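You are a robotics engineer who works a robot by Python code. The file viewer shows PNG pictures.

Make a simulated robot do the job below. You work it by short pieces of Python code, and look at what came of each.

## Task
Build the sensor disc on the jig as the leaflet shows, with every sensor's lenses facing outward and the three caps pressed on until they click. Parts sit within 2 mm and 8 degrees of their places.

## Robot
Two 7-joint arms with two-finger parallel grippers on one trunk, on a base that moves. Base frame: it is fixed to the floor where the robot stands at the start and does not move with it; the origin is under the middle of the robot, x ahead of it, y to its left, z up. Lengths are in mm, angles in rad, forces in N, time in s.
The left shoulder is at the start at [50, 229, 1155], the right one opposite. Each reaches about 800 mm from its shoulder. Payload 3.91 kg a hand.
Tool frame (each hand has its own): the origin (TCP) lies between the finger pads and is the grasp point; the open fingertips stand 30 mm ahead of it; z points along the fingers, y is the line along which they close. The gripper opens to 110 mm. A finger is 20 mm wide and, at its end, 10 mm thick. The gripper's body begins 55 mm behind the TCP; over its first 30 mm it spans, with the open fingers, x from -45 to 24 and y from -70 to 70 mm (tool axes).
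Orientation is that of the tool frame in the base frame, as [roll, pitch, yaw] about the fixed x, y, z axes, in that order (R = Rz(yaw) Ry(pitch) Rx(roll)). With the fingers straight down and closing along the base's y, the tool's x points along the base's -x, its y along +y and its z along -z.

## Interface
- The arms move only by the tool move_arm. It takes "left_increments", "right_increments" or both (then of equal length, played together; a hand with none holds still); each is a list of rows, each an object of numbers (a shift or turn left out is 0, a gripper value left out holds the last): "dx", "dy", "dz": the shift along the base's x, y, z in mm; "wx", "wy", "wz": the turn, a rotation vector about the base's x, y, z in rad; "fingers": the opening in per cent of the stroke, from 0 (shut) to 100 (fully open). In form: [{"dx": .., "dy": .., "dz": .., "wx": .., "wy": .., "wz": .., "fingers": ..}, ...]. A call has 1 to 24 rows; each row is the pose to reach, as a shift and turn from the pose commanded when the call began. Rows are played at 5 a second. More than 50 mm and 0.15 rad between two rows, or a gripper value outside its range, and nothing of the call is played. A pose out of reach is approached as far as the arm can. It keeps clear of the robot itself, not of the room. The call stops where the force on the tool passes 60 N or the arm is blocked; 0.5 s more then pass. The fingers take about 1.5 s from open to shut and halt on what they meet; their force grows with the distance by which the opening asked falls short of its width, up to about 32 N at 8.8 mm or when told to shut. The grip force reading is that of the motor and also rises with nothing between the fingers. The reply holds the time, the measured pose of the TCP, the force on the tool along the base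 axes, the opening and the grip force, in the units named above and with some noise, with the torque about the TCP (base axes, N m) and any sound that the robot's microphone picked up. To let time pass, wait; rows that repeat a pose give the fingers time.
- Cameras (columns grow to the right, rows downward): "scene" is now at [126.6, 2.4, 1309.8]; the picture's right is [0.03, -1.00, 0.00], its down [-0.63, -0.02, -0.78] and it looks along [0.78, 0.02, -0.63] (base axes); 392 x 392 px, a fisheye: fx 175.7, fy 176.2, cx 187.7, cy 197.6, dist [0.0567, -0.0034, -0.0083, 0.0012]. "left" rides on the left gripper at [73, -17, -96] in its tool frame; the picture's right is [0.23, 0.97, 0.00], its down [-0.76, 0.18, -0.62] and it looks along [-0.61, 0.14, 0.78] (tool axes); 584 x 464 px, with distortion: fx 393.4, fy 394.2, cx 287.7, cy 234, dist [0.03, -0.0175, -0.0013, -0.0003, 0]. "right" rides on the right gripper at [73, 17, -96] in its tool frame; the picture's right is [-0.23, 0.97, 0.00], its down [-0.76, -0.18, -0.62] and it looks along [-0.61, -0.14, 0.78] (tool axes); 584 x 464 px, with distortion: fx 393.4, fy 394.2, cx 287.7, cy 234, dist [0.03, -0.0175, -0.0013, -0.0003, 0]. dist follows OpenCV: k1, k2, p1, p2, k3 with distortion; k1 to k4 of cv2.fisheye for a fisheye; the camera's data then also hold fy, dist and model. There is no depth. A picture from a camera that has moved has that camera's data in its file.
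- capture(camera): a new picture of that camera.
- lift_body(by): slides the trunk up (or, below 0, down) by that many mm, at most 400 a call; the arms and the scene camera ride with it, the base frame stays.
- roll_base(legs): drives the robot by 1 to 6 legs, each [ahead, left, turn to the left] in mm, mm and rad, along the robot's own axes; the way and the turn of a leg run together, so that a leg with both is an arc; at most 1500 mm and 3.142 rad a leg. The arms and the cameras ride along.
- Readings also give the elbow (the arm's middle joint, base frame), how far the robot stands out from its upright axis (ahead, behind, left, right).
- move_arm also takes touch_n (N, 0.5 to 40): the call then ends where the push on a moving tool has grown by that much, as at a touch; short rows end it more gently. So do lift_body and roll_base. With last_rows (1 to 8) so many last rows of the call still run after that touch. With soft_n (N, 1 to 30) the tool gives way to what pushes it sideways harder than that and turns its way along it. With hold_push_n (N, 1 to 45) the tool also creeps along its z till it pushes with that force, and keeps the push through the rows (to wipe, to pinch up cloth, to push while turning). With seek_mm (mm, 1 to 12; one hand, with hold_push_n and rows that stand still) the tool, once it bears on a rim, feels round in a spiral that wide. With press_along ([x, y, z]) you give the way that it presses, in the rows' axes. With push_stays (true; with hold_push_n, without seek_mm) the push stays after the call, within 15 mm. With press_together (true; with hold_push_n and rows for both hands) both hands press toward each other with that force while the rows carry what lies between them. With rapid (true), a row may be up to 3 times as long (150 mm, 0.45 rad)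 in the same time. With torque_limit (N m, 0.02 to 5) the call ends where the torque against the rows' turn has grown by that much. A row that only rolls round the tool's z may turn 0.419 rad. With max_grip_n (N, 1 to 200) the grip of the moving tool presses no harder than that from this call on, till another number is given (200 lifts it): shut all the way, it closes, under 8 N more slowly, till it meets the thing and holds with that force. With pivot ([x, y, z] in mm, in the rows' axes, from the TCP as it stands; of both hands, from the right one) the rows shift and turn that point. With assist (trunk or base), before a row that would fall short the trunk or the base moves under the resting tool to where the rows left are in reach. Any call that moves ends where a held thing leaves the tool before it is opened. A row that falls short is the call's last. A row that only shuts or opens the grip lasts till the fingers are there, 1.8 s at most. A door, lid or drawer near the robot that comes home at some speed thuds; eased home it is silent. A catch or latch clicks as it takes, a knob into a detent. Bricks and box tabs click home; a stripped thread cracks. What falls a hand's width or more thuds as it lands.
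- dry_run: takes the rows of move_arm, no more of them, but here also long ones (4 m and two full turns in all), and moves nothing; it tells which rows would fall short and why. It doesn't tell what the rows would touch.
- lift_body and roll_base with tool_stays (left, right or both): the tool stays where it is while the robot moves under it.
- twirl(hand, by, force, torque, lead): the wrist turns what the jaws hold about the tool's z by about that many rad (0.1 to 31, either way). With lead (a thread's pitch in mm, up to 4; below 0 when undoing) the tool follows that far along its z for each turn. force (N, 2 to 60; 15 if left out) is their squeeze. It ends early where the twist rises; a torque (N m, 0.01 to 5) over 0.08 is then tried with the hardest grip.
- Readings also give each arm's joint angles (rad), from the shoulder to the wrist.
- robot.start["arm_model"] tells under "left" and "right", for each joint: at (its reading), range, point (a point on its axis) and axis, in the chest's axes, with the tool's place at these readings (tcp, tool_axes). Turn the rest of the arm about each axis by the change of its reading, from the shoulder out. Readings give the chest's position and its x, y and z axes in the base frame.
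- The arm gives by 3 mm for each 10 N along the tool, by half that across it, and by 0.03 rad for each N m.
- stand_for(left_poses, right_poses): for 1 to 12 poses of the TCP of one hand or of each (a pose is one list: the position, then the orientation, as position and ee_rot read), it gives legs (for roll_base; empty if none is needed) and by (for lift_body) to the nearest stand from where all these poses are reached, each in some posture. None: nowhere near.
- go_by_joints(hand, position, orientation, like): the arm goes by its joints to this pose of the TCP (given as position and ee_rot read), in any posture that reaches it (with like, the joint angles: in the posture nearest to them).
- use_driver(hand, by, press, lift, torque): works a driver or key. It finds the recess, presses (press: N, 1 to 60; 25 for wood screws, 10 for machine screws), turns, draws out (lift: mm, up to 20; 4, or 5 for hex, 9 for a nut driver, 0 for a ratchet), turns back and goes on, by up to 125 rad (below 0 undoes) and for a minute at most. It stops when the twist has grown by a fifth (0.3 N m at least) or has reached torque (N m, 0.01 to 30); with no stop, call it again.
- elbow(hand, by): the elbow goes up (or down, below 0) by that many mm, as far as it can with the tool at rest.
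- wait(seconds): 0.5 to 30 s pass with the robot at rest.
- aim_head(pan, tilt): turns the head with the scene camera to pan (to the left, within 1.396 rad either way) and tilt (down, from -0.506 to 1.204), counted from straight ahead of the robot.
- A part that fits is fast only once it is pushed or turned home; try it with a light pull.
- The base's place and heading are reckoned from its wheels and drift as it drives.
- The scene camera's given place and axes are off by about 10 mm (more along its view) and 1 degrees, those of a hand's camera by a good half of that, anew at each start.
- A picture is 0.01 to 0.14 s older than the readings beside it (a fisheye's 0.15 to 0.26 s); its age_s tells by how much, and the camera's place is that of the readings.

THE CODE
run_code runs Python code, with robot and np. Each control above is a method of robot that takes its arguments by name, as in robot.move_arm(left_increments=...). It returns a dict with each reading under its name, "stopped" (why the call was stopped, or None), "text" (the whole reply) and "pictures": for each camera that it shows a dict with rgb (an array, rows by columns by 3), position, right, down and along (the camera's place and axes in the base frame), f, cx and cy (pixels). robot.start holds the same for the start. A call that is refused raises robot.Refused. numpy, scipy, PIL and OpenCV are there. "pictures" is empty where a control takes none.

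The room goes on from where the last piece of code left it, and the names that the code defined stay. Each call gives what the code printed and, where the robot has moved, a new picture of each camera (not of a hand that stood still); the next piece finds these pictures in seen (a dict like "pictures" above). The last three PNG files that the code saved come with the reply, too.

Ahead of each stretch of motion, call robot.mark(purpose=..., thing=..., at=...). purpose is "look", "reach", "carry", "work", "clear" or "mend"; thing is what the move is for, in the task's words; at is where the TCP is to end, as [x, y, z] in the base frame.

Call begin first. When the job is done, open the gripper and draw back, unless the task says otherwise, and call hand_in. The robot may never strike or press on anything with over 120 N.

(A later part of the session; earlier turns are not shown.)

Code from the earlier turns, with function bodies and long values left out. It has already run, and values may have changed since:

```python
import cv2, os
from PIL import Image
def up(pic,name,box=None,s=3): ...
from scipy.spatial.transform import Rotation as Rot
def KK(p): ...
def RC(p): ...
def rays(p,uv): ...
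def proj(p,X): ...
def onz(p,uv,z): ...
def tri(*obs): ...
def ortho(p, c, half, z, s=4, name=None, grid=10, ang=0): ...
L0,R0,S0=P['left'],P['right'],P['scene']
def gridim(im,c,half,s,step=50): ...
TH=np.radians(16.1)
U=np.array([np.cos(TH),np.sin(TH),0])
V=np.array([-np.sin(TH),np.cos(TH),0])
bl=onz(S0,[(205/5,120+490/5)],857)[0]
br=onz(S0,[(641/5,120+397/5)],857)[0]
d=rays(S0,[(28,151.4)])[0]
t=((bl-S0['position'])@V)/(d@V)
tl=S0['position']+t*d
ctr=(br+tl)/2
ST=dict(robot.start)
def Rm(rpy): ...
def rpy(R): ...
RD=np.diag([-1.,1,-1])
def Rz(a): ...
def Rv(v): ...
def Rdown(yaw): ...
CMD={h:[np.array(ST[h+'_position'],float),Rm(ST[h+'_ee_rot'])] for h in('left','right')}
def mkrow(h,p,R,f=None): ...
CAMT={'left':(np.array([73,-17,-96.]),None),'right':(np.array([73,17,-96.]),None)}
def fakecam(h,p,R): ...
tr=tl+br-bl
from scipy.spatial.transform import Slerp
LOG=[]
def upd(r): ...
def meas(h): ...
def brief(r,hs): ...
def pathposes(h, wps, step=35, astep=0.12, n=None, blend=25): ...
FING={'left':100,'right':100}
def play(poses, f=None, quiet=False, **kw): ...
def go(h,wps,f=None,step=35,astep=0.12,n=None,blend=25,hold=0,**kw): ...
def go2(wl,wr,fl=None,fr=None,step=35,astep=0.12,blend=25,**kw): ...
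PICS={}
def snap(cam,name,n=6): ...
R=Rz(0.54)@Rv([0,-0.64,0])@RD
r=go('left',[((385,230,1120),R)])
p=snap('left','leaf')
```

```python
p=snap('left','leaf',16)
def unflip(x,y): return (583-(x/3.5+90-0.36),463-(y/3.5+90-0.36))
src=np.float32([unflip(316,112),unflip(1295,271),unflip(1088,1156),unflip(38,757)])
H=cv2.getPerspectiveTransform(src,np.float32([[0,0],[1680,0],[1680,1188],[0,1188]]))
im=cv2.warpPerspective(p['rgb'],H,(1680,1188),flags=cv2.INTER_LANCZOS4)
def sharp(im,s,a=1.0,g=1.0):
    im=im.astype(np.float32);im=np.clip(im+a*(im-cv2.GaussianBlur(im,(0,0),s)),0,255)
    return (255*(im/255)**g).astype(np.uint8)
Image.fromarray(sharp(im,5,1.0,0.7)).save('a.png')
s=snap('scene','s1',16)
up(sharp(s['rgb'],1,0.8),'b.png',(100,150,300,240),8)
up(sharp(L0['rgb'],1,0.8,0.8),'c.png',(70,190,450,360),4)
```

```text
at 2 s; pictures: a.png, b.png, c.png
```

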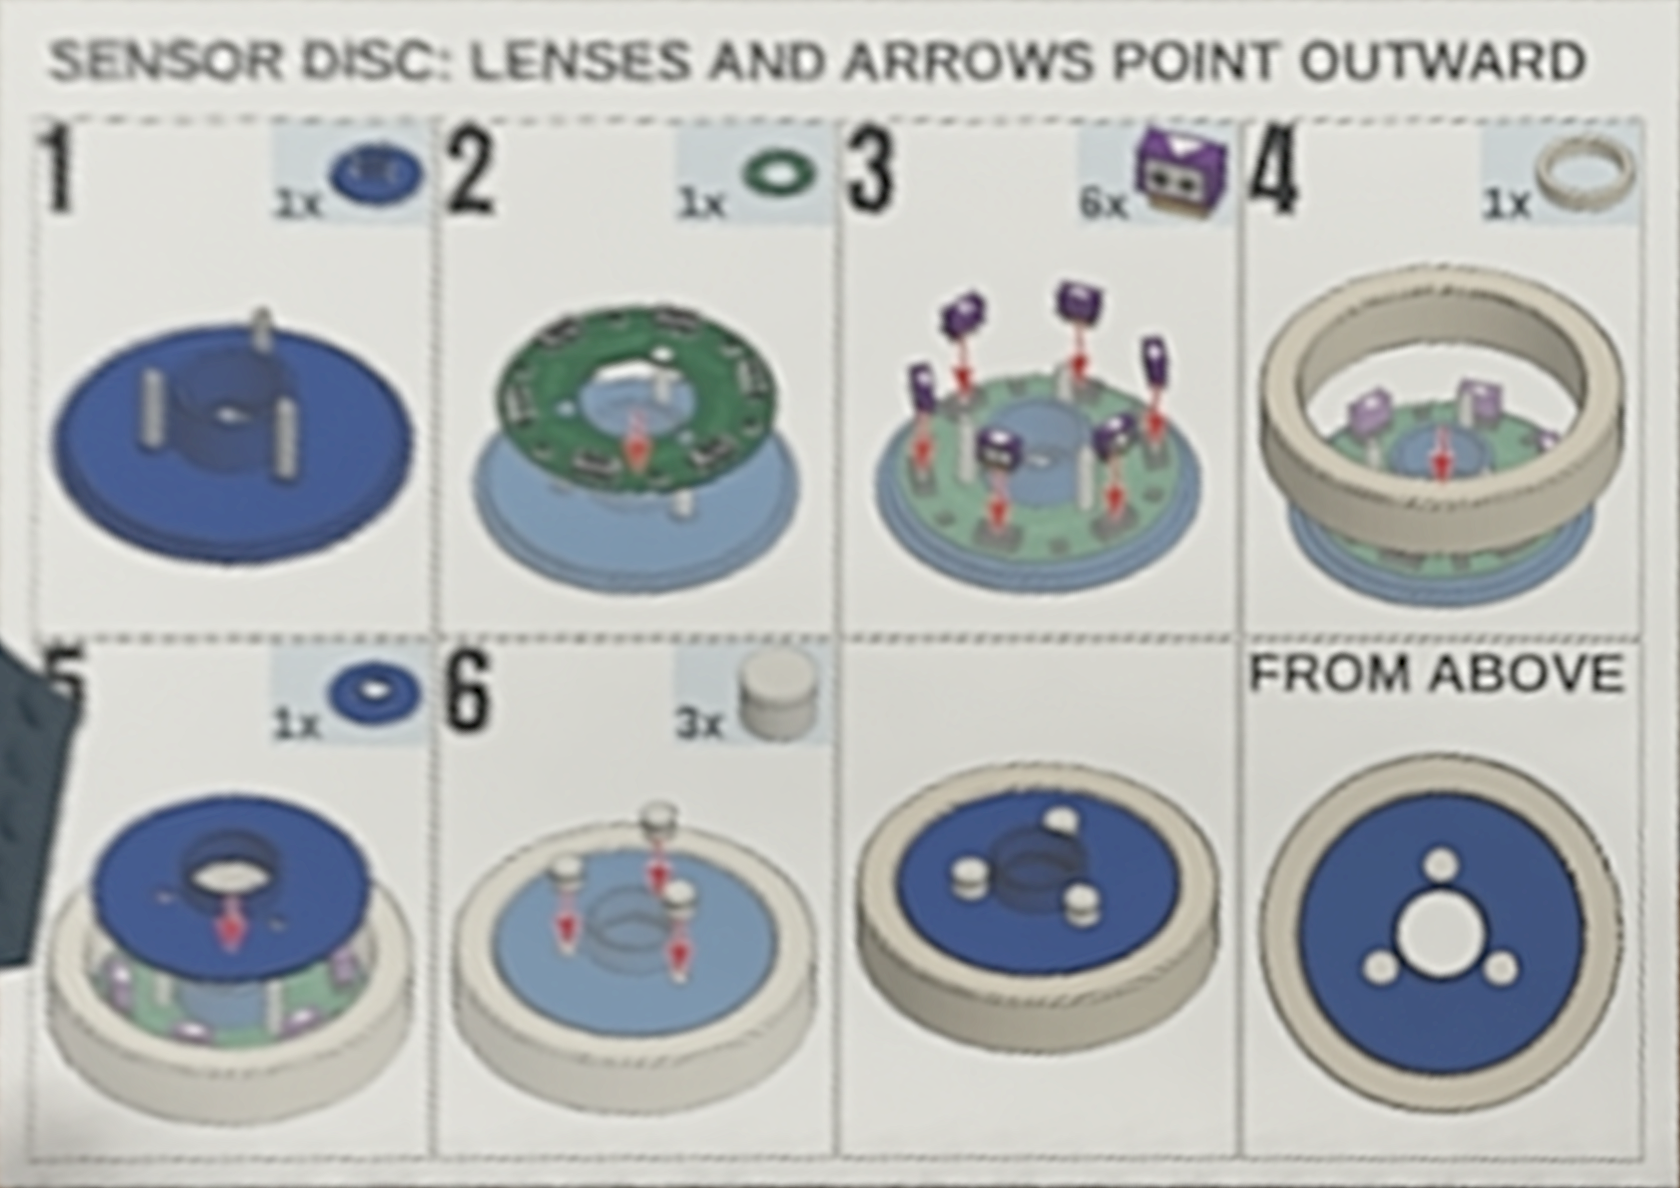

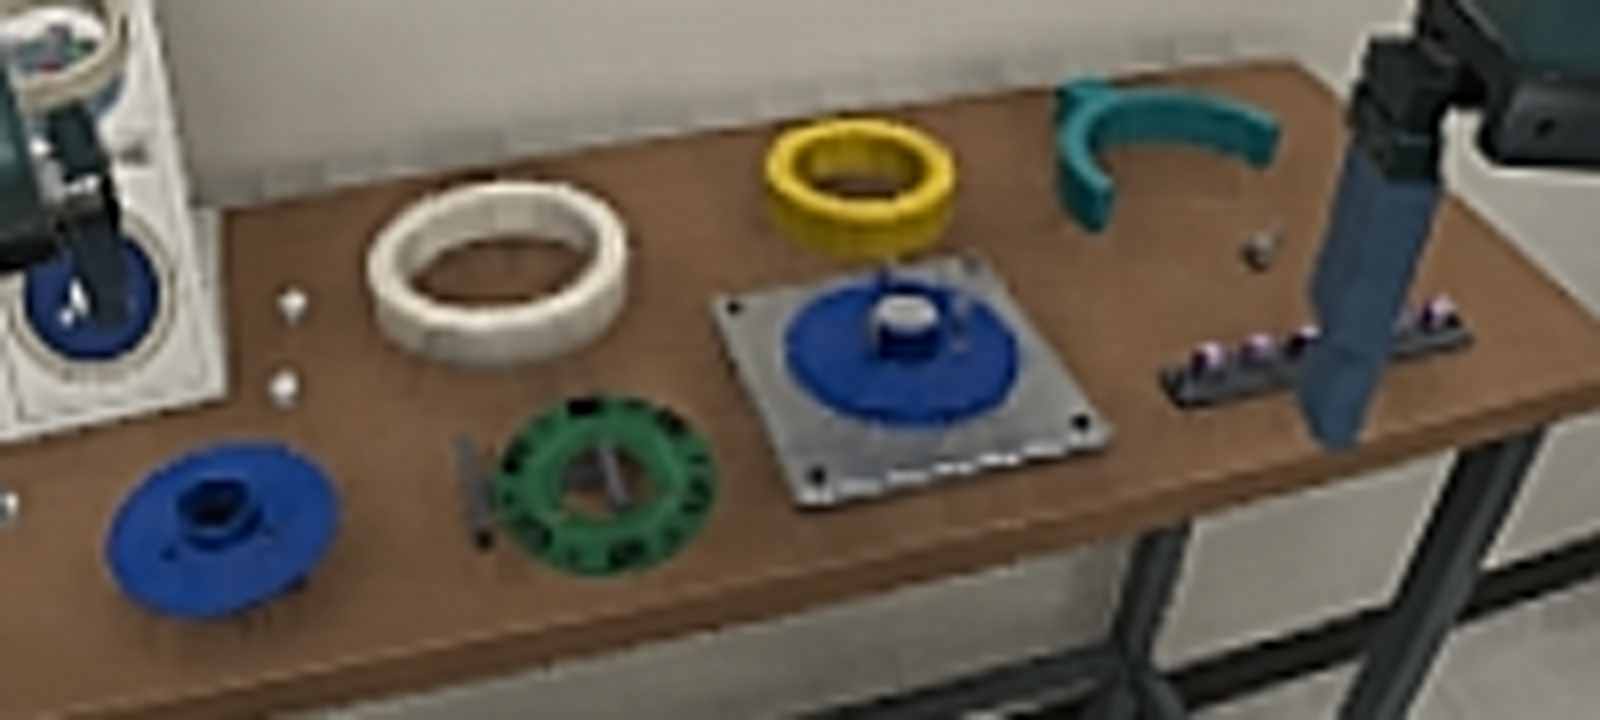

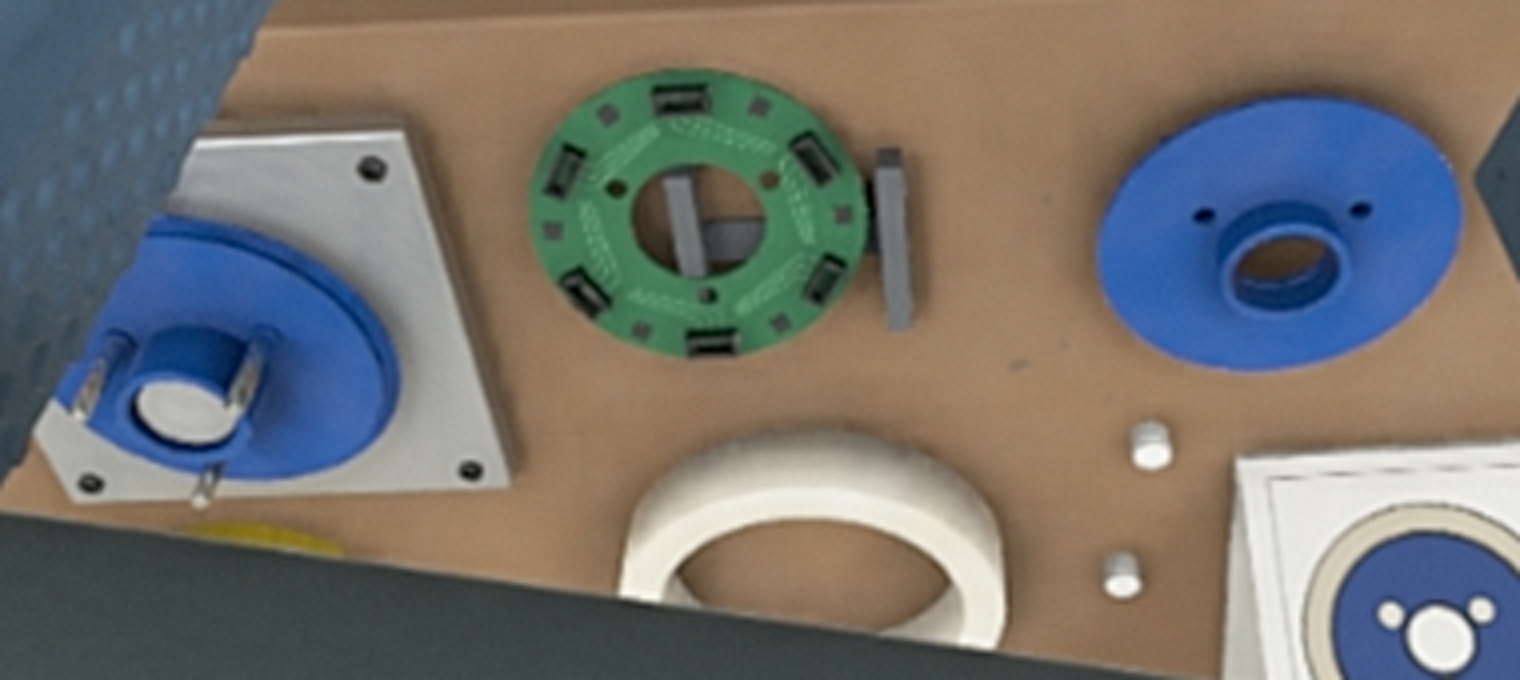

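```python
AM=robot.start['arm_model']
def fk(h,q,full=False):
    m=AM[h];R=np.eye(3);t=np.zeros(3);pts=[]
    for i in range(7):
        a=np.array(m['axis'][i],float);a/=np.linalg.norm(a);p=np.array(m['point'][i],float)
        pts.append(R@p+t)
        Ri=Rv(a*(q[i]-m['at'][i]));t=t+R@(p-Ri@p);R=R@Ri
    T=np.array(m['tool_axes']).T;u,s,vt=np.linalg.svd(T);T=u@vt
    if full: return R@np.array(m['tcp'])+t,R@T,pts
    return R@np.array(m['tcp'])+t,R@T
p_,R_=fk('left',ST['left_joint angles']);print(p_+ST['chest position'],rpy(R_),ST['left_position'],ST['left_ee_rot'],ST['left_joint angles'],ST['chest position'],ST['stands out'])
pts=np.array(AM['left']['point']);print(np.linalg.norm(pts[3]-pts[1]),np.linalg.norm(pts[5]-pts[3]))
items={'jig':(695,-78,915),'s1':(695,-243,905),'s6':(740,-405,905),'pcb':(590,70,890),'ring':(775,148,895),'lid':(560,250,895),'cap1':(745,262,888),'cap2':(672,247,888),'cap3':(580,365,888)}
for u0,v0 in[(200,-200),(220,-190)]:
    print(u0,v0)
    for k,x in items.items():
        x=np.array(x,float);a=np.array([x@U-u0,x@V-v0,x[2]+190-1155])
        print(' ',k,a.round(),'dist L %.0f R %.0f'%(np.linalg.norm(a-[50,229,0]),np.linalg.norm(a-[50,-229,0])))
```

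```text
[ 384.14  230.49 1119.19] [-3.14  0.64 -2.6 ] [384.5, 230.1, 1120.3] [3.141, 0.639, -2.605] [2.087, 0.93, -1.635, 2.356, 1.431, -1.824, 1.871] [-0.5, 0.9, 1155.3] [440.0, 295.0, 526.0, 516.0]
310.6156789345959 300.65876005864186
200 -200
  jig [446. -68. -50.] dist L 497 R 431
  s1 [ 400. -226.  -60.] dist L 578 R 355
  s6 [ 399. -394.  -60.] dist L 717 R 391
  pcb [386. 104. -75.] dist L 367 R 479
  ring [586. 127. -70.] dist L 550 R 647
  lid [407. 285. -70.] dist L 368 R 630
  cap1 [588. 245. -77.] dist L 544 R 722
  cap2 [514. 251. -77.] dist L 471 R 672
  cap3 [458. 390. -77.] dist L 446 R 745
220 -190
  jig [426. -78. -50.] dist L 488 R 408
  s1 [ 380. -236.  -60.] dist L 574 R 336
  s6 [ 379. -404.  -60.] dist L 716 R 377
  pcb [366.  94. -75.] dist L 352 R 458
  ring [566. 117. -70.] dist L 532 R 625
  lid [387. 275. -70.] dist L 348 R 610
  cap1 [568. 235. -77.] dist L 524 R 700
  cap2 [494. 241. -77.] dist L 451 R 651
  cap3 [438. 380. -77.] dist L 424 R 726
at 2 s; pictures: none, as the robot has not moved
```

```python
tgt=215*U-205*V
d=tgt-np.array([-3.4,0.6,0]);leg=Rz(-TH/2)@d/np.sinc(TH/2/np.pi)
print(tgt,leg)
robot.mark(purpose='reach',thing='green circuit board',at=list(map(float,tgt+Rz(TH)@np.array([385,230,1120.]))))
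old={h:meas(h) for h in CMD};b0=np.array(ST['robot x, y, heading'])
r=robot.roll_base(legs=[[float(leg[0]),float(leg[1]),float(TH)]]);upd(r);print(r['text'])
for h in CMD: CMD[h]=list(meas(h))
snap('right','r1');snap('scene','s2',12);snap('left','l1')
up(sharp(PICS['s2']['rgb'],1,0.8),'a.png',(60,170,340,300),6)
up(sharp(PICS['r1']['rgb'],1,0.8),'b.png',None,2.5)
```

```text
[ 263.42 -137.34    0.  ] [ 245.68 -174.52    0.  ]
t: 4.9
left_position: [563.8, 193.6, 1119.6]
left_ee_rot: [3.14, 0.639, -2.319]
left_contact_force: [0.6, 0.1, 0.7]
left_torque: [0.02, 0.0, 0.03]
left_grip_width: 109.8
left_grip_force: 0.1
left_joint angles: [2.087, 0.929, -1.635, 2.354, 1.431, -1.824, 1.869]
left_elbow: [344.3, 375.5, 1252.5]
right_position: [666.4, -221.9, 1135.4]
right_ee_rot: [-3.141, -0.001, -2.855]
right_contact_force: [-0.2, 0.3, 1.8]
right_torque: [0.0, -0.03, 0.03]
right_grip_width: 110.0
right_grip_force: 0.1
right_joint angles: [1.698, 0.841, -1.129, 2.011, -1.241, 2.009, -1.878]
right_elbow: [643.9, -491.9, 1191.9]
trunk travel left (down, up): [-376.0, 127.0]
robot x, y, heading: [260.4, -137.1, 0.286]
stands out: [440.0, 295.0, 525.0, 517.0]
chest position: [259.2, -136.1, 1155.3]
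chest axes: [[0.9593, 0.2825, -0.0001], [-0.2825, 0.9593, 0.0002], [0.0001, -0.0002, 1.0]]
head pan, tilt: [0.024, 0.682]
at 5 s; pictures: scene, right, left, a.png, b.png
```

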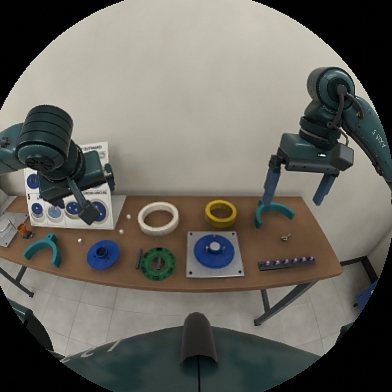

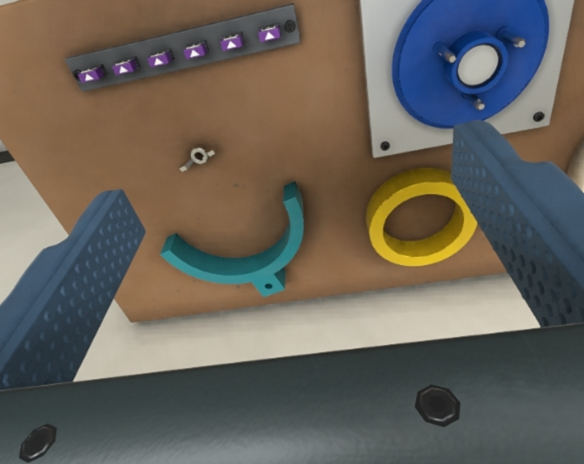

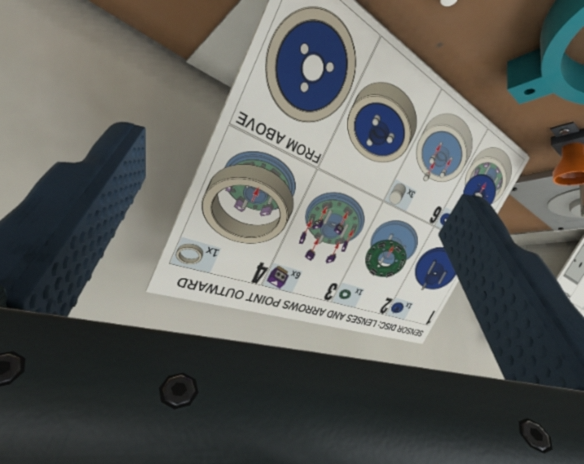

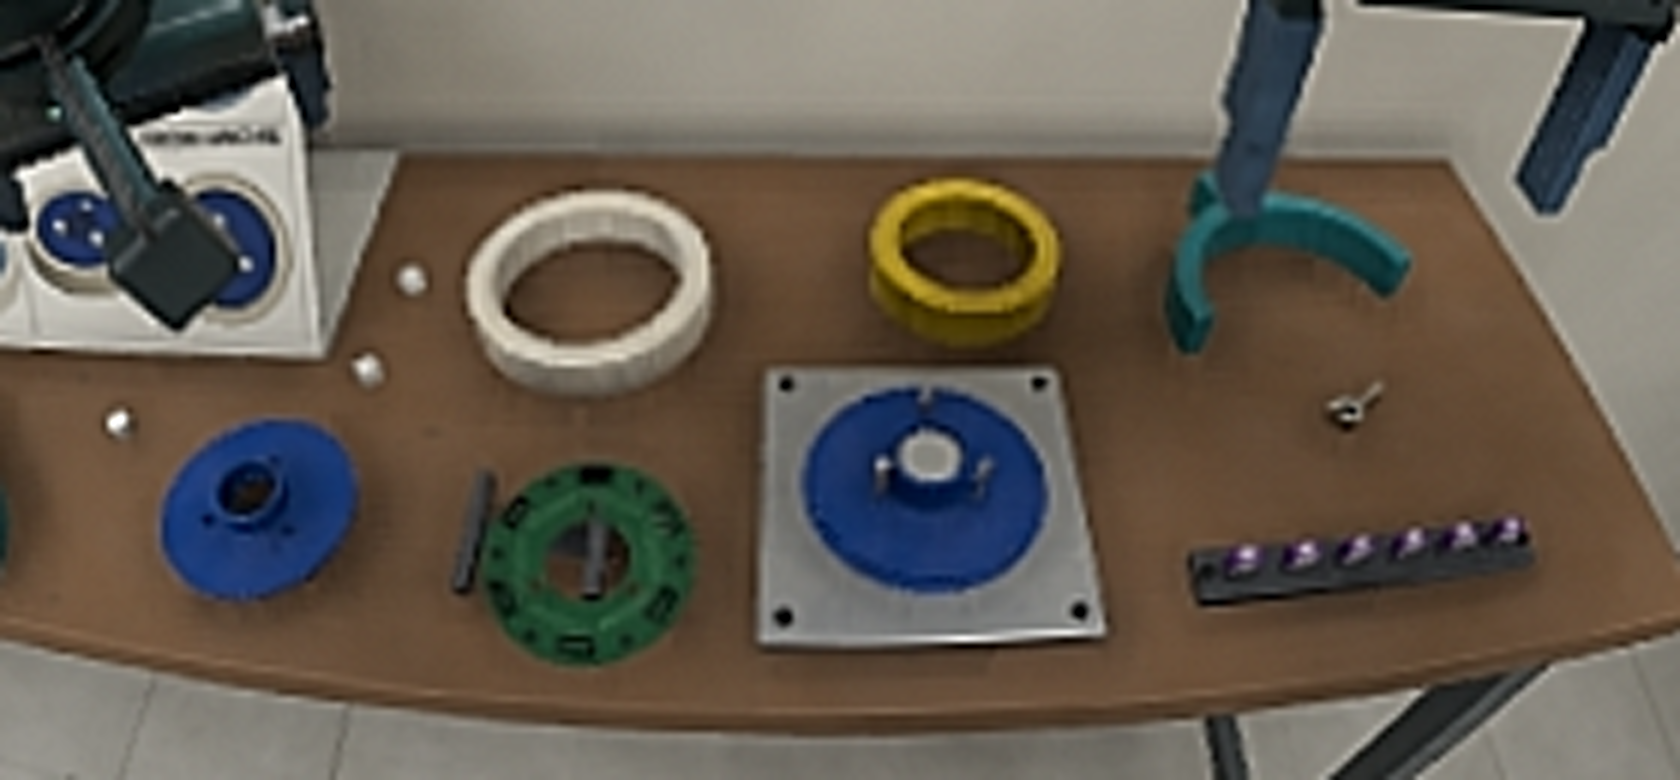

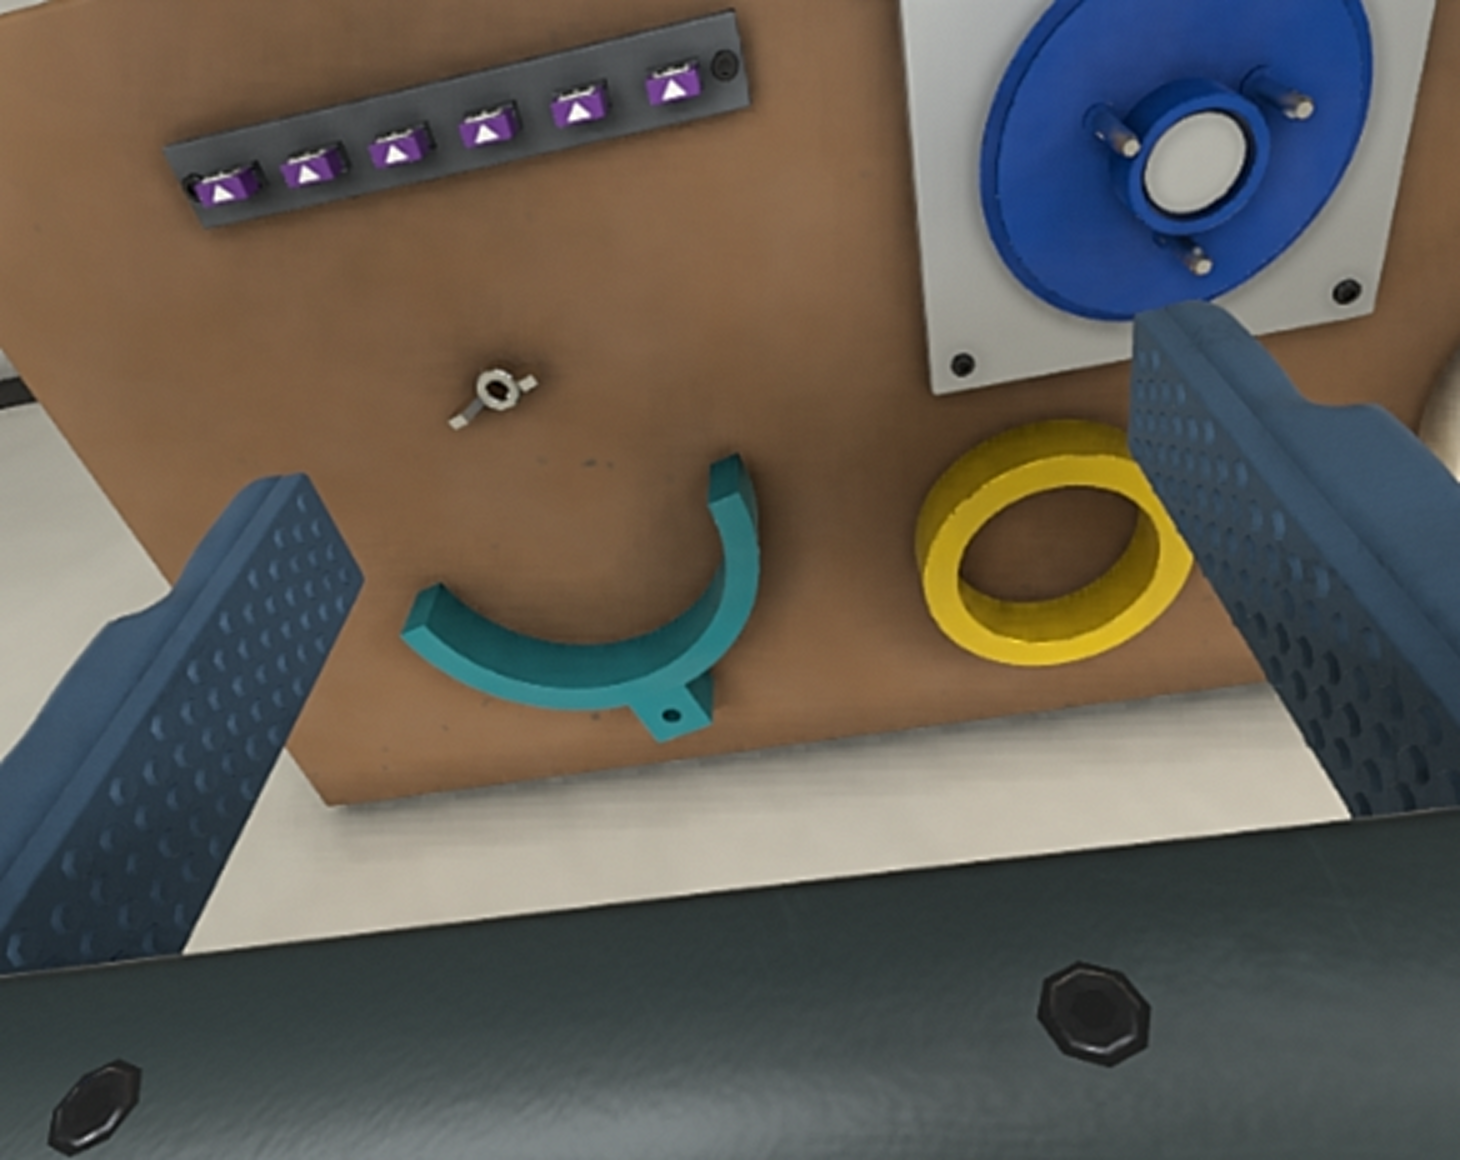

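```python
TH=0.286
U=np.array([np.cos(TH),np.sin(TH),0]);V=np.array([-np.sin(TH),np.cos(TH),0])
s2=PICS['s2']
print(tri((s2,(60+588/6,170+562/6)),(L0,(70+700/4,190+213/4)),(PICS['s1'],(100+603/8,150+485/8))))
pcb=np.array([578,68,875.]);jig=np.array([695,-78,870.]);lid=np.array([560,250,862.])
pos=pcb-50*U+0*V;pos[2]=1020
print(pos,proj(fakecam('left',pos,Rdown(TH)),[pcb-50*U,pcb,jig,lid,lid-60*U]).round())
print(robot.dry_run(left_increments=[mkrow('left',pos,Rdown(TH))])['text'])
robot.mark(purpose='reach',thing='green circuit board',at=[578,68,897])
r=go('left',[(pos,Rdown(TH))])
p=snap('left','l2')
up(sharp(p['rgb'],1,0.8,0.8),'a.png',None,2.5)
```

```text
(array([598.96,  64.83, 859.87]), [array([-0.7, -1.3]), array([-5.8, -1.9]), array([-1.3,  0.5])])
[ 530.03   53.89 1020.  ] [[289.  79.]
 [272. 154.]
 [ 18. 187.]
 [480. 229.]
 [524. 164.]]
every row is in reach
t=7.2 stopped=None
 left pos [531.0, 53.0, 1018.6] rot [-3.14, -0.002, -2.859] F [-1.1, 0.9, -0.6] T [0.0, -0.01, 0.02] w 109.8 gf 0.0 cmd [ 530.    53.9 1020. ] 
 left joints allow a turn about the tool's z of: [4.538, -1.396]
at 7 s; pictures: scene, left, a.png
```

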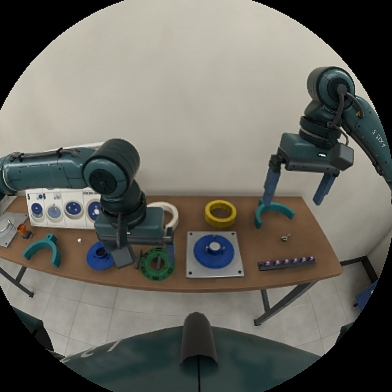

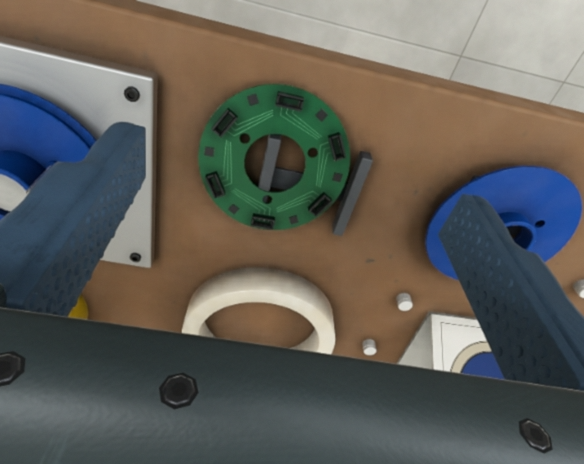

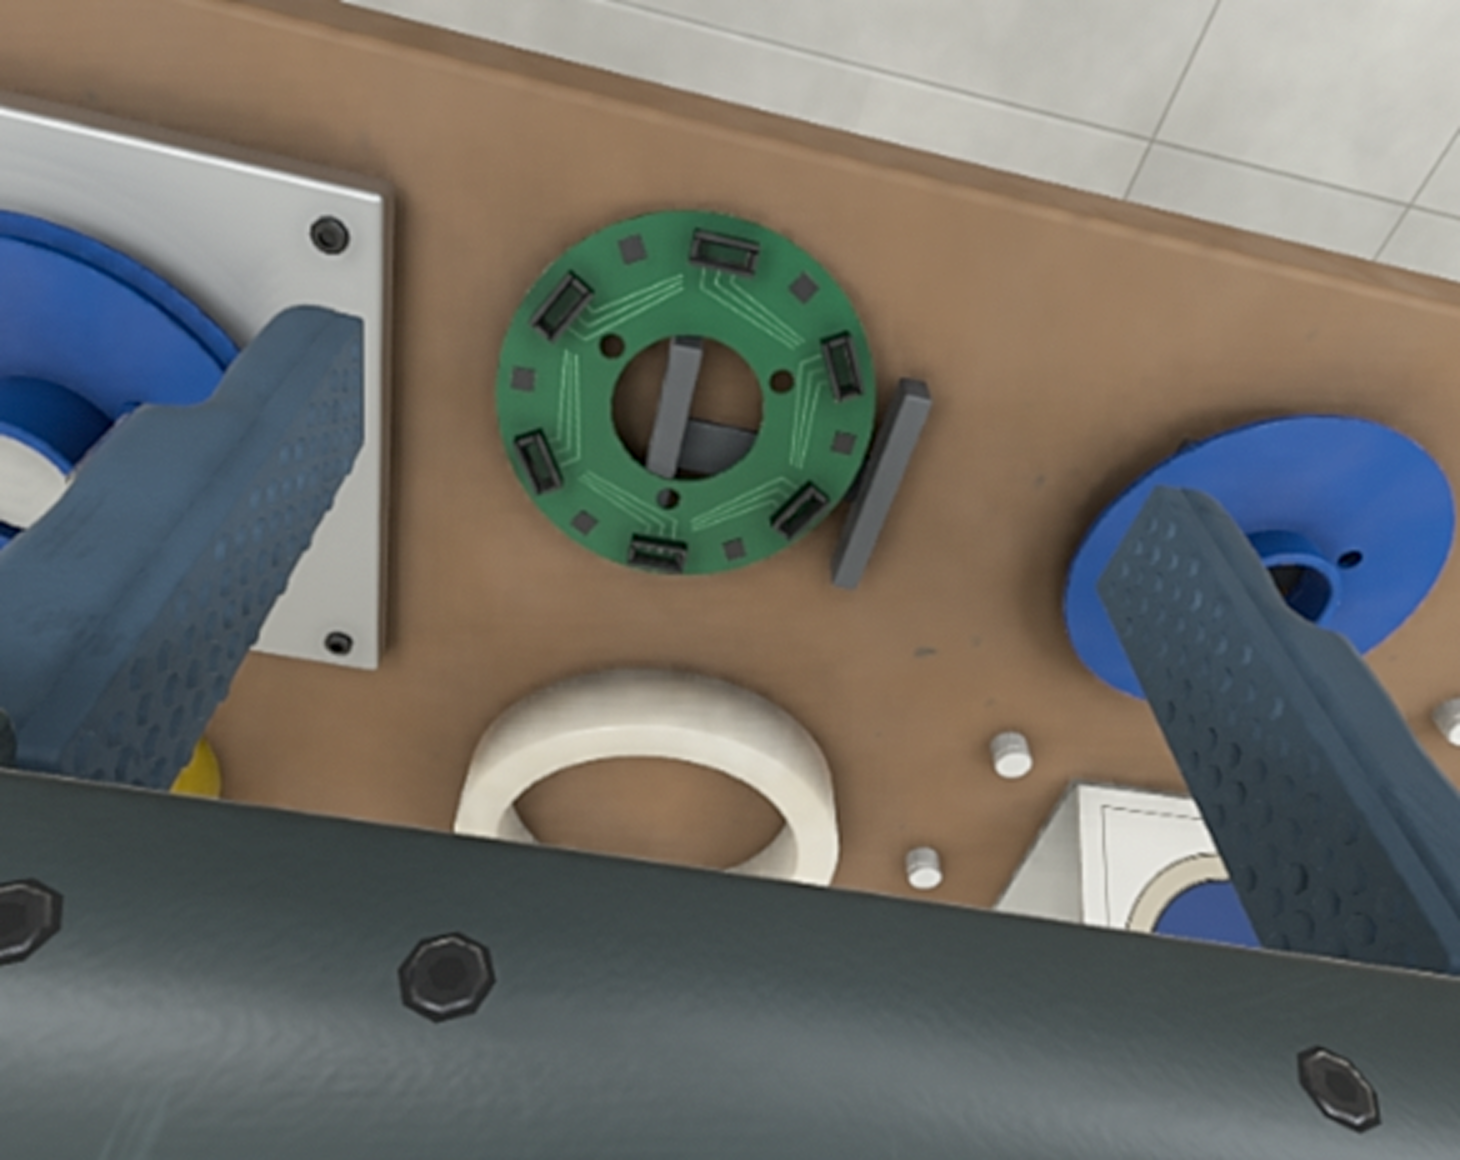

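```python
for n,p,c in(('l0',L0,'left'),('r0',R0,'right'),('s0',S0,'scene')):
    p=dict(p);p['cam']=c;p['st']={k:v for k,v in robot.start.items() if k not in('pictures','arm_model')};PICS[n]=p
def px(x,y,s,o=(0,0)): return (o[0]+(x+0.5)/s-0.5,o[1]+(y+0.5)/s-0.5)
A={'h1':((617,188),(611,346)),'h2':((770,180),(782,381)),'h3':((708,295),(668,498)),
'c1':((608,115),(632,248)),'c2':((760,106),(803,288)),'c3':((843,214),(843,442)),'c4':((779,323),(735,548)),'c5':((641,331),(584,522)),'c6':((553,230),(523,378)),
'bFL':((372,168),(329,235)),'bBL':((470,470),(338,643)),'cap1':((1123,582),(926,874)),'cap2':((1152,452),(1013,760)),'spot':((1019,364),(925,652)),'leaf':((1237,458),(1076,783)),
'railF':((889,166),(917,398)),'railB':((899,328),(845,587)),'rail2B':((693,275),(660,476)),'rail2F':((678,178),(685,347))}
X={}
for k,(a,b) in A.items():
    X[k],e=tri((L0,px(*a,4,(70,190))),(PICS['l2'],px(*b,2.5)));print(k,X[k],e)
pts=np.array([X[k] for k in list(A)[:9]]);c=pts.mean(0);n=np.linalg.svd(pts-c)[2][2];n*=np.sign(n[2]);print(c,n,np.degrees(np.arccos(n[2])),np.linalg.norm(pts-c,axis=1))
up(sharp(PICS['l2']['rgb'],1,0.6,0.7),'a.png',(190,70,390,250),7)
```

```text
h1 [576.79  44.85 882.24] [array([-0.3, -0.2]), array([0.4, 0.6])]
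h2 [564.36  88.52 880.87] [array([-0.3, -0.3]), array([0.4, 0.7])]
h3 [607.85  77.63 887.5 ] [array([-0.4, -0.5]), array([0.5, 1. ])]
c1 [552.46  38.78 879.98] [array([-0.3, -0.2]), array([0.5, 0.5])]
c2 [541.7   81.02 876.53] [array([-0.3, -0.2]), array([0.4, 0.6])]
c3 [571.41 112.34 881.77] [array([-0.3, -0.3]), array([0.3, 0.7])]
c4 [611.41 101.03 890.89] [array([-0.2, -0.4]), array([0.3, 0.8])]
c5 [623.64  59.64 891.9 ] [array([-0.4, -0.4]), array([0.5, 0.8])]
c6 [593.89  28.42 886.34] [array([-0.3, -0.2]), array([0.5, 0.5])]
bFL [581.6  -24.51 887.35] [array([-0.1, -0. ]), array([0.3, 0.1])]
bBL [705.06  12.58 888.66] [array([-0.3, -0.3]), array([0.4, 0.6])]
cap1 [722.87 253.35 879.25] [array([-0.1, -0.8]), array([-0. ,  1.1])]
cap2 [652.22 239.51 879.44] [array([-0.2, -0.8]), array([0.1, 1.2])]
spot [630.35 185.99 871.08] [array([-0.2, -0.4]), array([0.1, 0.7])]
leaf [654.03 272.39 874.44] [array([-0.1, -0.5]), array([0.1, 0.7])]
railF [550.49 121.68 881.98] [array([-0.1, -0.2]), array([0.1, 0.3])]
railB [612.19 139.95 883.49] [array([-0.1, -0.2]), array([0.1, 0.3])]
rail2B [603.5   72.45 885.05] [array([-0.1, -0.1]), array([0.1, 0.2])]
rail2F [567.24  61.48 883.93] [array([-0.5, -0.4]), array([0.8, 1.1])]
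[582.61  70.25 884.22] [-0.18  0.    0.98] 10.330380299705261 [26.13 26.05 26.5  43.79 43.   43.63 42.68 43.07 43.37]
at 7 s; pictures: a.png
```

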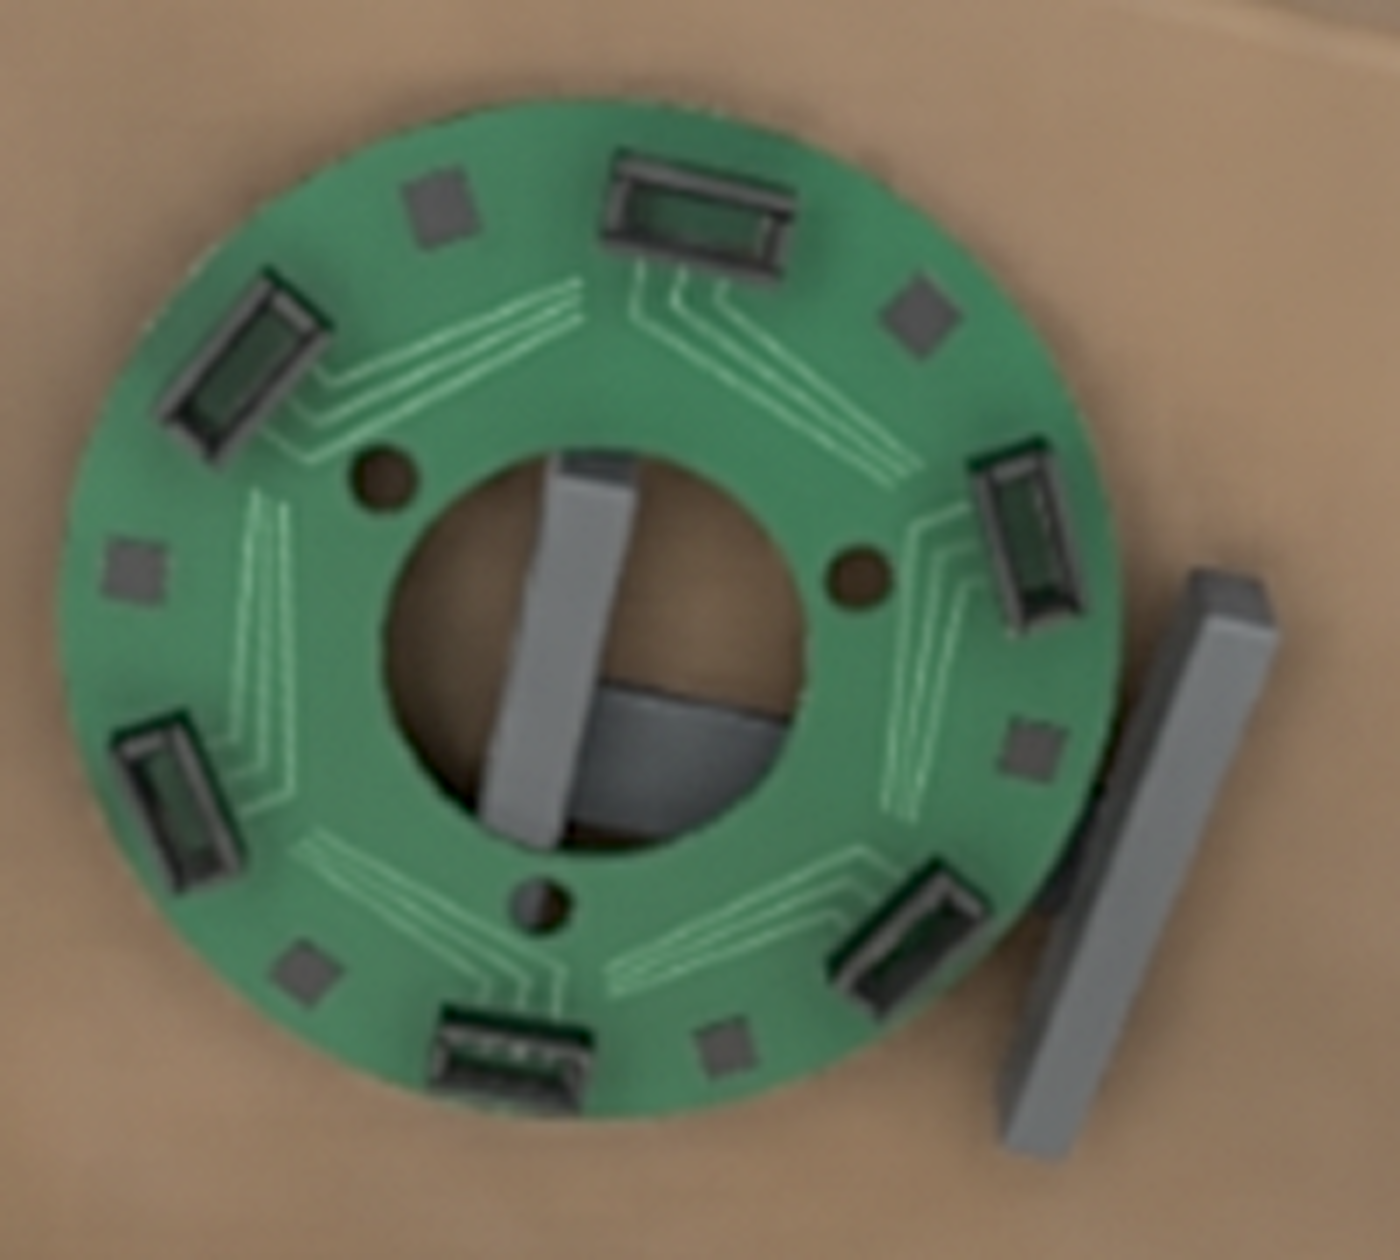

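```python
def nomcam(h):
    sg=1 if h=='left' else -1
    q=dict(L0);q['position']=np.array([72.6,-17.2*sg,-95.7]);q['right'],q['down'],q['along']=CAMT[h][1].T;return q
tips=[(x,y,30) for y in(-55,55) for x in(10,-10)]
for h in('left','right'): print(h,proj(nomcam(h),tips).round(1).tolist(), CAMT[h][1].round(4).tolist())
def crops(items,name,s=8,half=25,cols=4,g=0.7,marks=None):
    out=[]
    for i,(p,c) in enumerate(items):
        p=PICS[p] if isinstance(p,str) else p
        x0,y0=int(round(c[0]))-half,int(round(c[1]))-half
        im=cv2.copyMakeBorder(sharp(p['rgb'],1,0.5,g),200,200,200,200,0)[y0+200:y0+200+2*half,x0+200:x0+200+2*half]
        im=cv2.resize(im,None,fx=s,fy=s,interpolation=cv2.INTER_CUBIC)
        for x in range(x0,x0+2*half):
            if x%10==0: X_=int((x-x0+0.5)*s);cv2.line(im,(X_,0),(X_,8),(255,255,0),1);cv2.putText(im,str(x),(X_-12,20),0,0.4,(255,255,0),1)
        for y in range(y0,y0+2*half):
            if y%10==0: Y_=int((y-y0+0.5)*s);cv2.line(im,(0,Y_),(8,Y_),(255,255,0),1);cv2.putText(im,str(y),(10,Y_+4),0,0.4,(255,255,0),1)
        if marks is not None:
            for m in np.array(marks[i]).reshape(-1,2): cv2.circle(im,(int(round((m[0]-x0+0.5)*s-0.5)),int(round((m[1]-y0+0.5)*s-0.5))),1,(255,0,0),-1)
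        out.append(im)
    while len(out)%cols: out.append(np.zeros_like(out[0]))
    Image.fromarray(np.vstack([np.hstack(out[i:i+cols]) for i in range(0,len(out),cols)])).save(name)
crops([('l2',(130,155)),('l0',(460,220)),('r1',(125,215)),('r0',(470,150))],'a.png',8,45,2)
```

```text
left [[132.6, 120.6], [133.4, 172.7], [438.3, 185.8], [415.3, 227.5]] [[0.2278, -0.7618, -0.6065], [0.9737, 0.1775, 0.1429], [-0.0012, -0.6231, 0.7822]]
right [[136.6, 185.3], [159.7, 227.0], [442.4, 120.6], [441.5, 172.6]] [[-0.2264, -0.7616, -0.6073], [0.974, -0.1762, -0.1421], [0.0013, -0.6237, 0.7817]]
at 7 s; pictures: a.png
```

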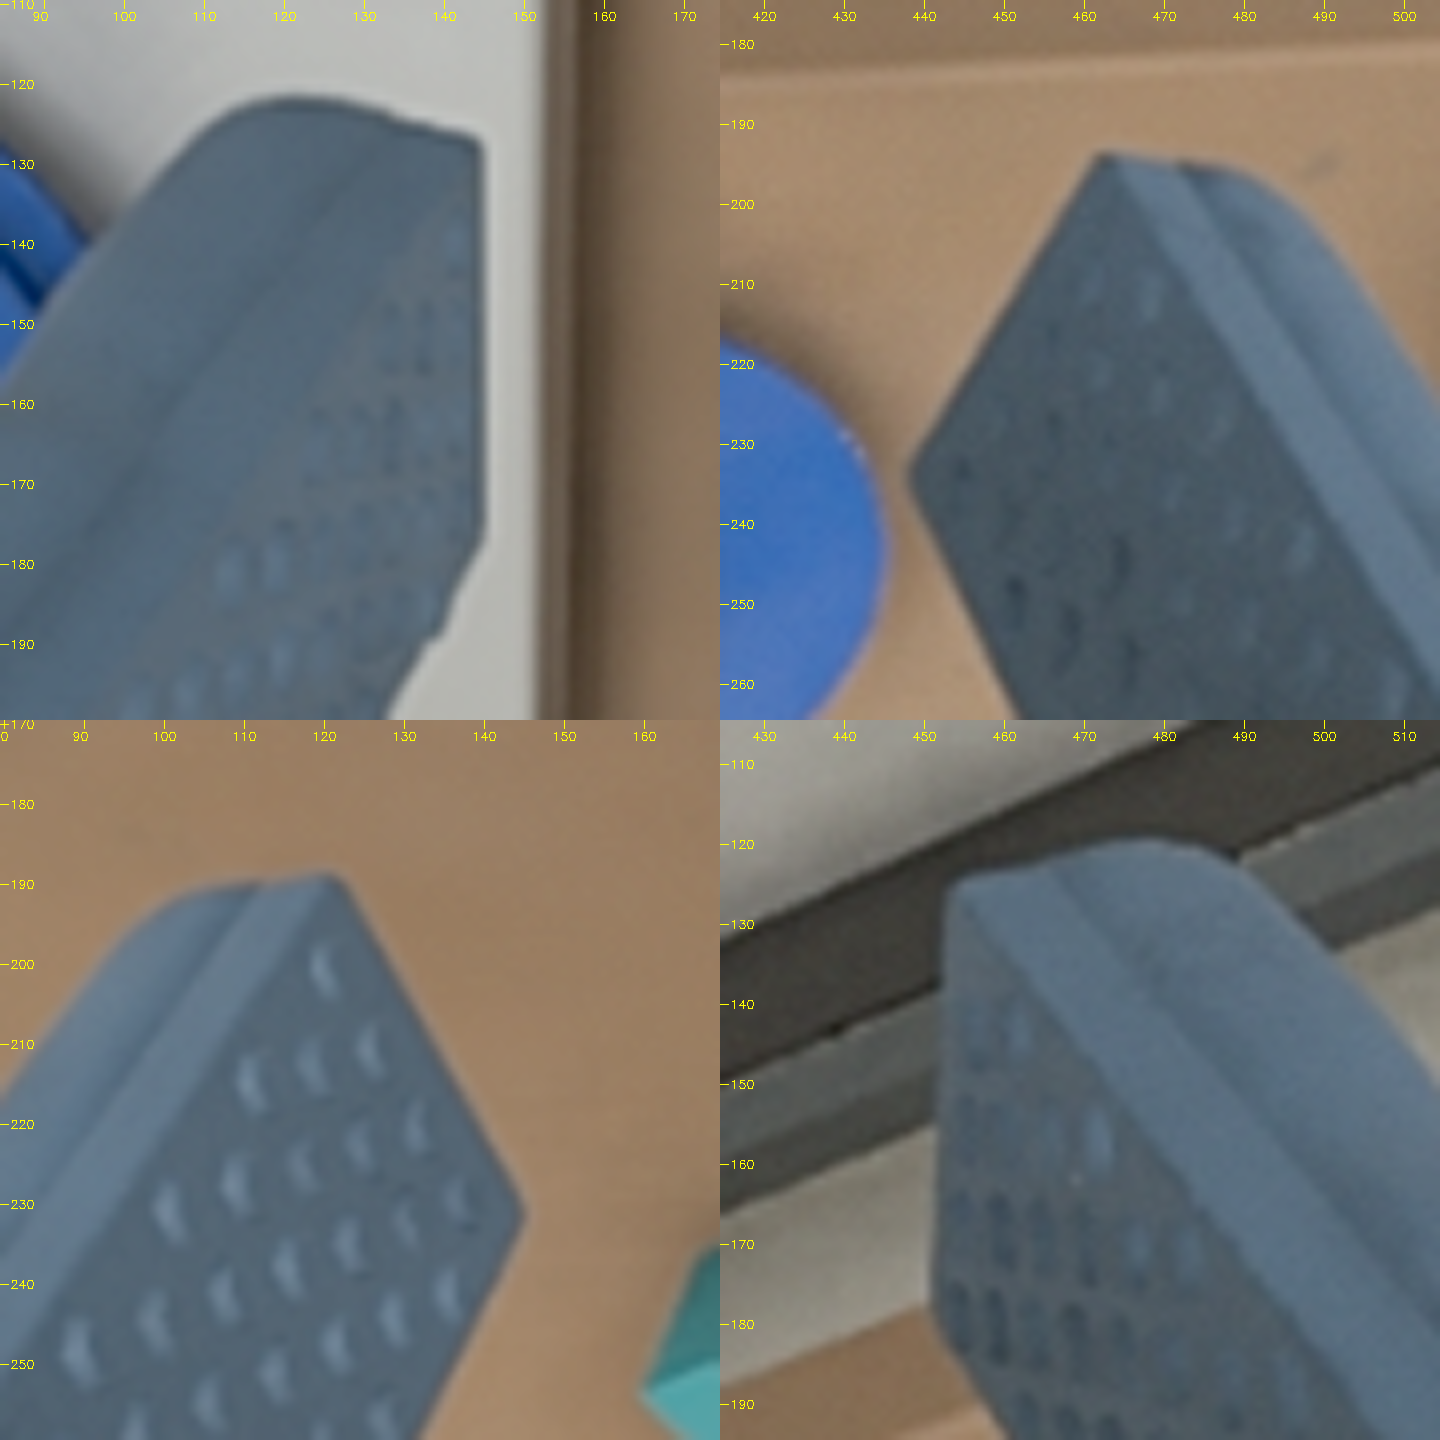

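```python
for n,p in PICS.items():
    h=p['cam']
    if h=='scene': print(n,p['position']);continue
    R=Rm(p['st'][h+'_ee_rot']);print(n,p['position'],R.T@(p['position']-p['st'][h+'_position']),(R.T@RC(p)).round(4).tolist(),p['right'][2],p['down'][2])
print(seen['left']['position'],PICS['l2']['position'])
p=robot.capture(camera='right')['pictures']['right'];print(p['position'],p['right'].tolist(),PICS['r1']['right'].tolist(),ST['right_position'],PICS['r1']['st']['right_position'])
```

```text
leaf [ 295.2  155.6 1154.4] [ 71.84 -18.32 -95.87] [[0.2278, -0.7635, -0.6043], [0.9737, 0.1791, 0.1408], [0.0008, -0.6205, 0.7842]] -0.136 0.9535
s1 [ 126.7    2.5 1310. ]
r1 [ 593.  -225.1 1231.3] [ 71.41  17.62 -95.84] [[-0.2271, -0.7601, -0.6088], [0.9739, -0.1778, -0.1414], [-0.0007, -0.625, 0.7806]] -0.0001 0.6243
s2 [ 380.3  -97.9 1310. ]
l1 [ 498.4   97.5 1153.3] [ 72.15 -17.29 -95.62] [[0.2258, -0.7613, -0.6078], [0.9742, 0.1779, 0.139], [0.0023, -0.6235, 0.7818]] -0.1353 0.9548
l2 [ 467.7   15.9 1117.4] [ 71.33 -18.13 -98.63] [[0.2262, -0.761, -0.6081], [0.9741, 0.1773, 0.1404], [0.001, -0.6241, 0.7813]] -0.0021 0.6223
l0 [ 273.7   51.4 1245.5] [ 72.43 -17.94 -96.56] [[0.2278, -0.7618, -0.6065], [0.9737, 0.1775, 0.1429], [-0.0012, -0.6231, 0.7822]] 0.0004 0.6237
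r0 [ 294.6 -180.6 1229.9] [ 72.31  16.71 -94.67] [[-0.2264, -0.7616, -0.6073], [0.974, -0.1762, -0.1421], [0.0013, -0.6237, 0.7817]] 0.0003 0.6234
s0 [ 126.6    2.4 1309.8]
[ 467.7   15.9 1117.4] [ 467.7   15.9 1117.4]
[ 593.3 -225.  1231.5] [-0.0577, 0.9983, -0.0003] [-0.0574, 0.9984, -0.0001] [666.7, -221.9, 1135.6] [666.4, -221.9, 1135.4]
at 7 s; pictures: none, as the robot has not moved
```

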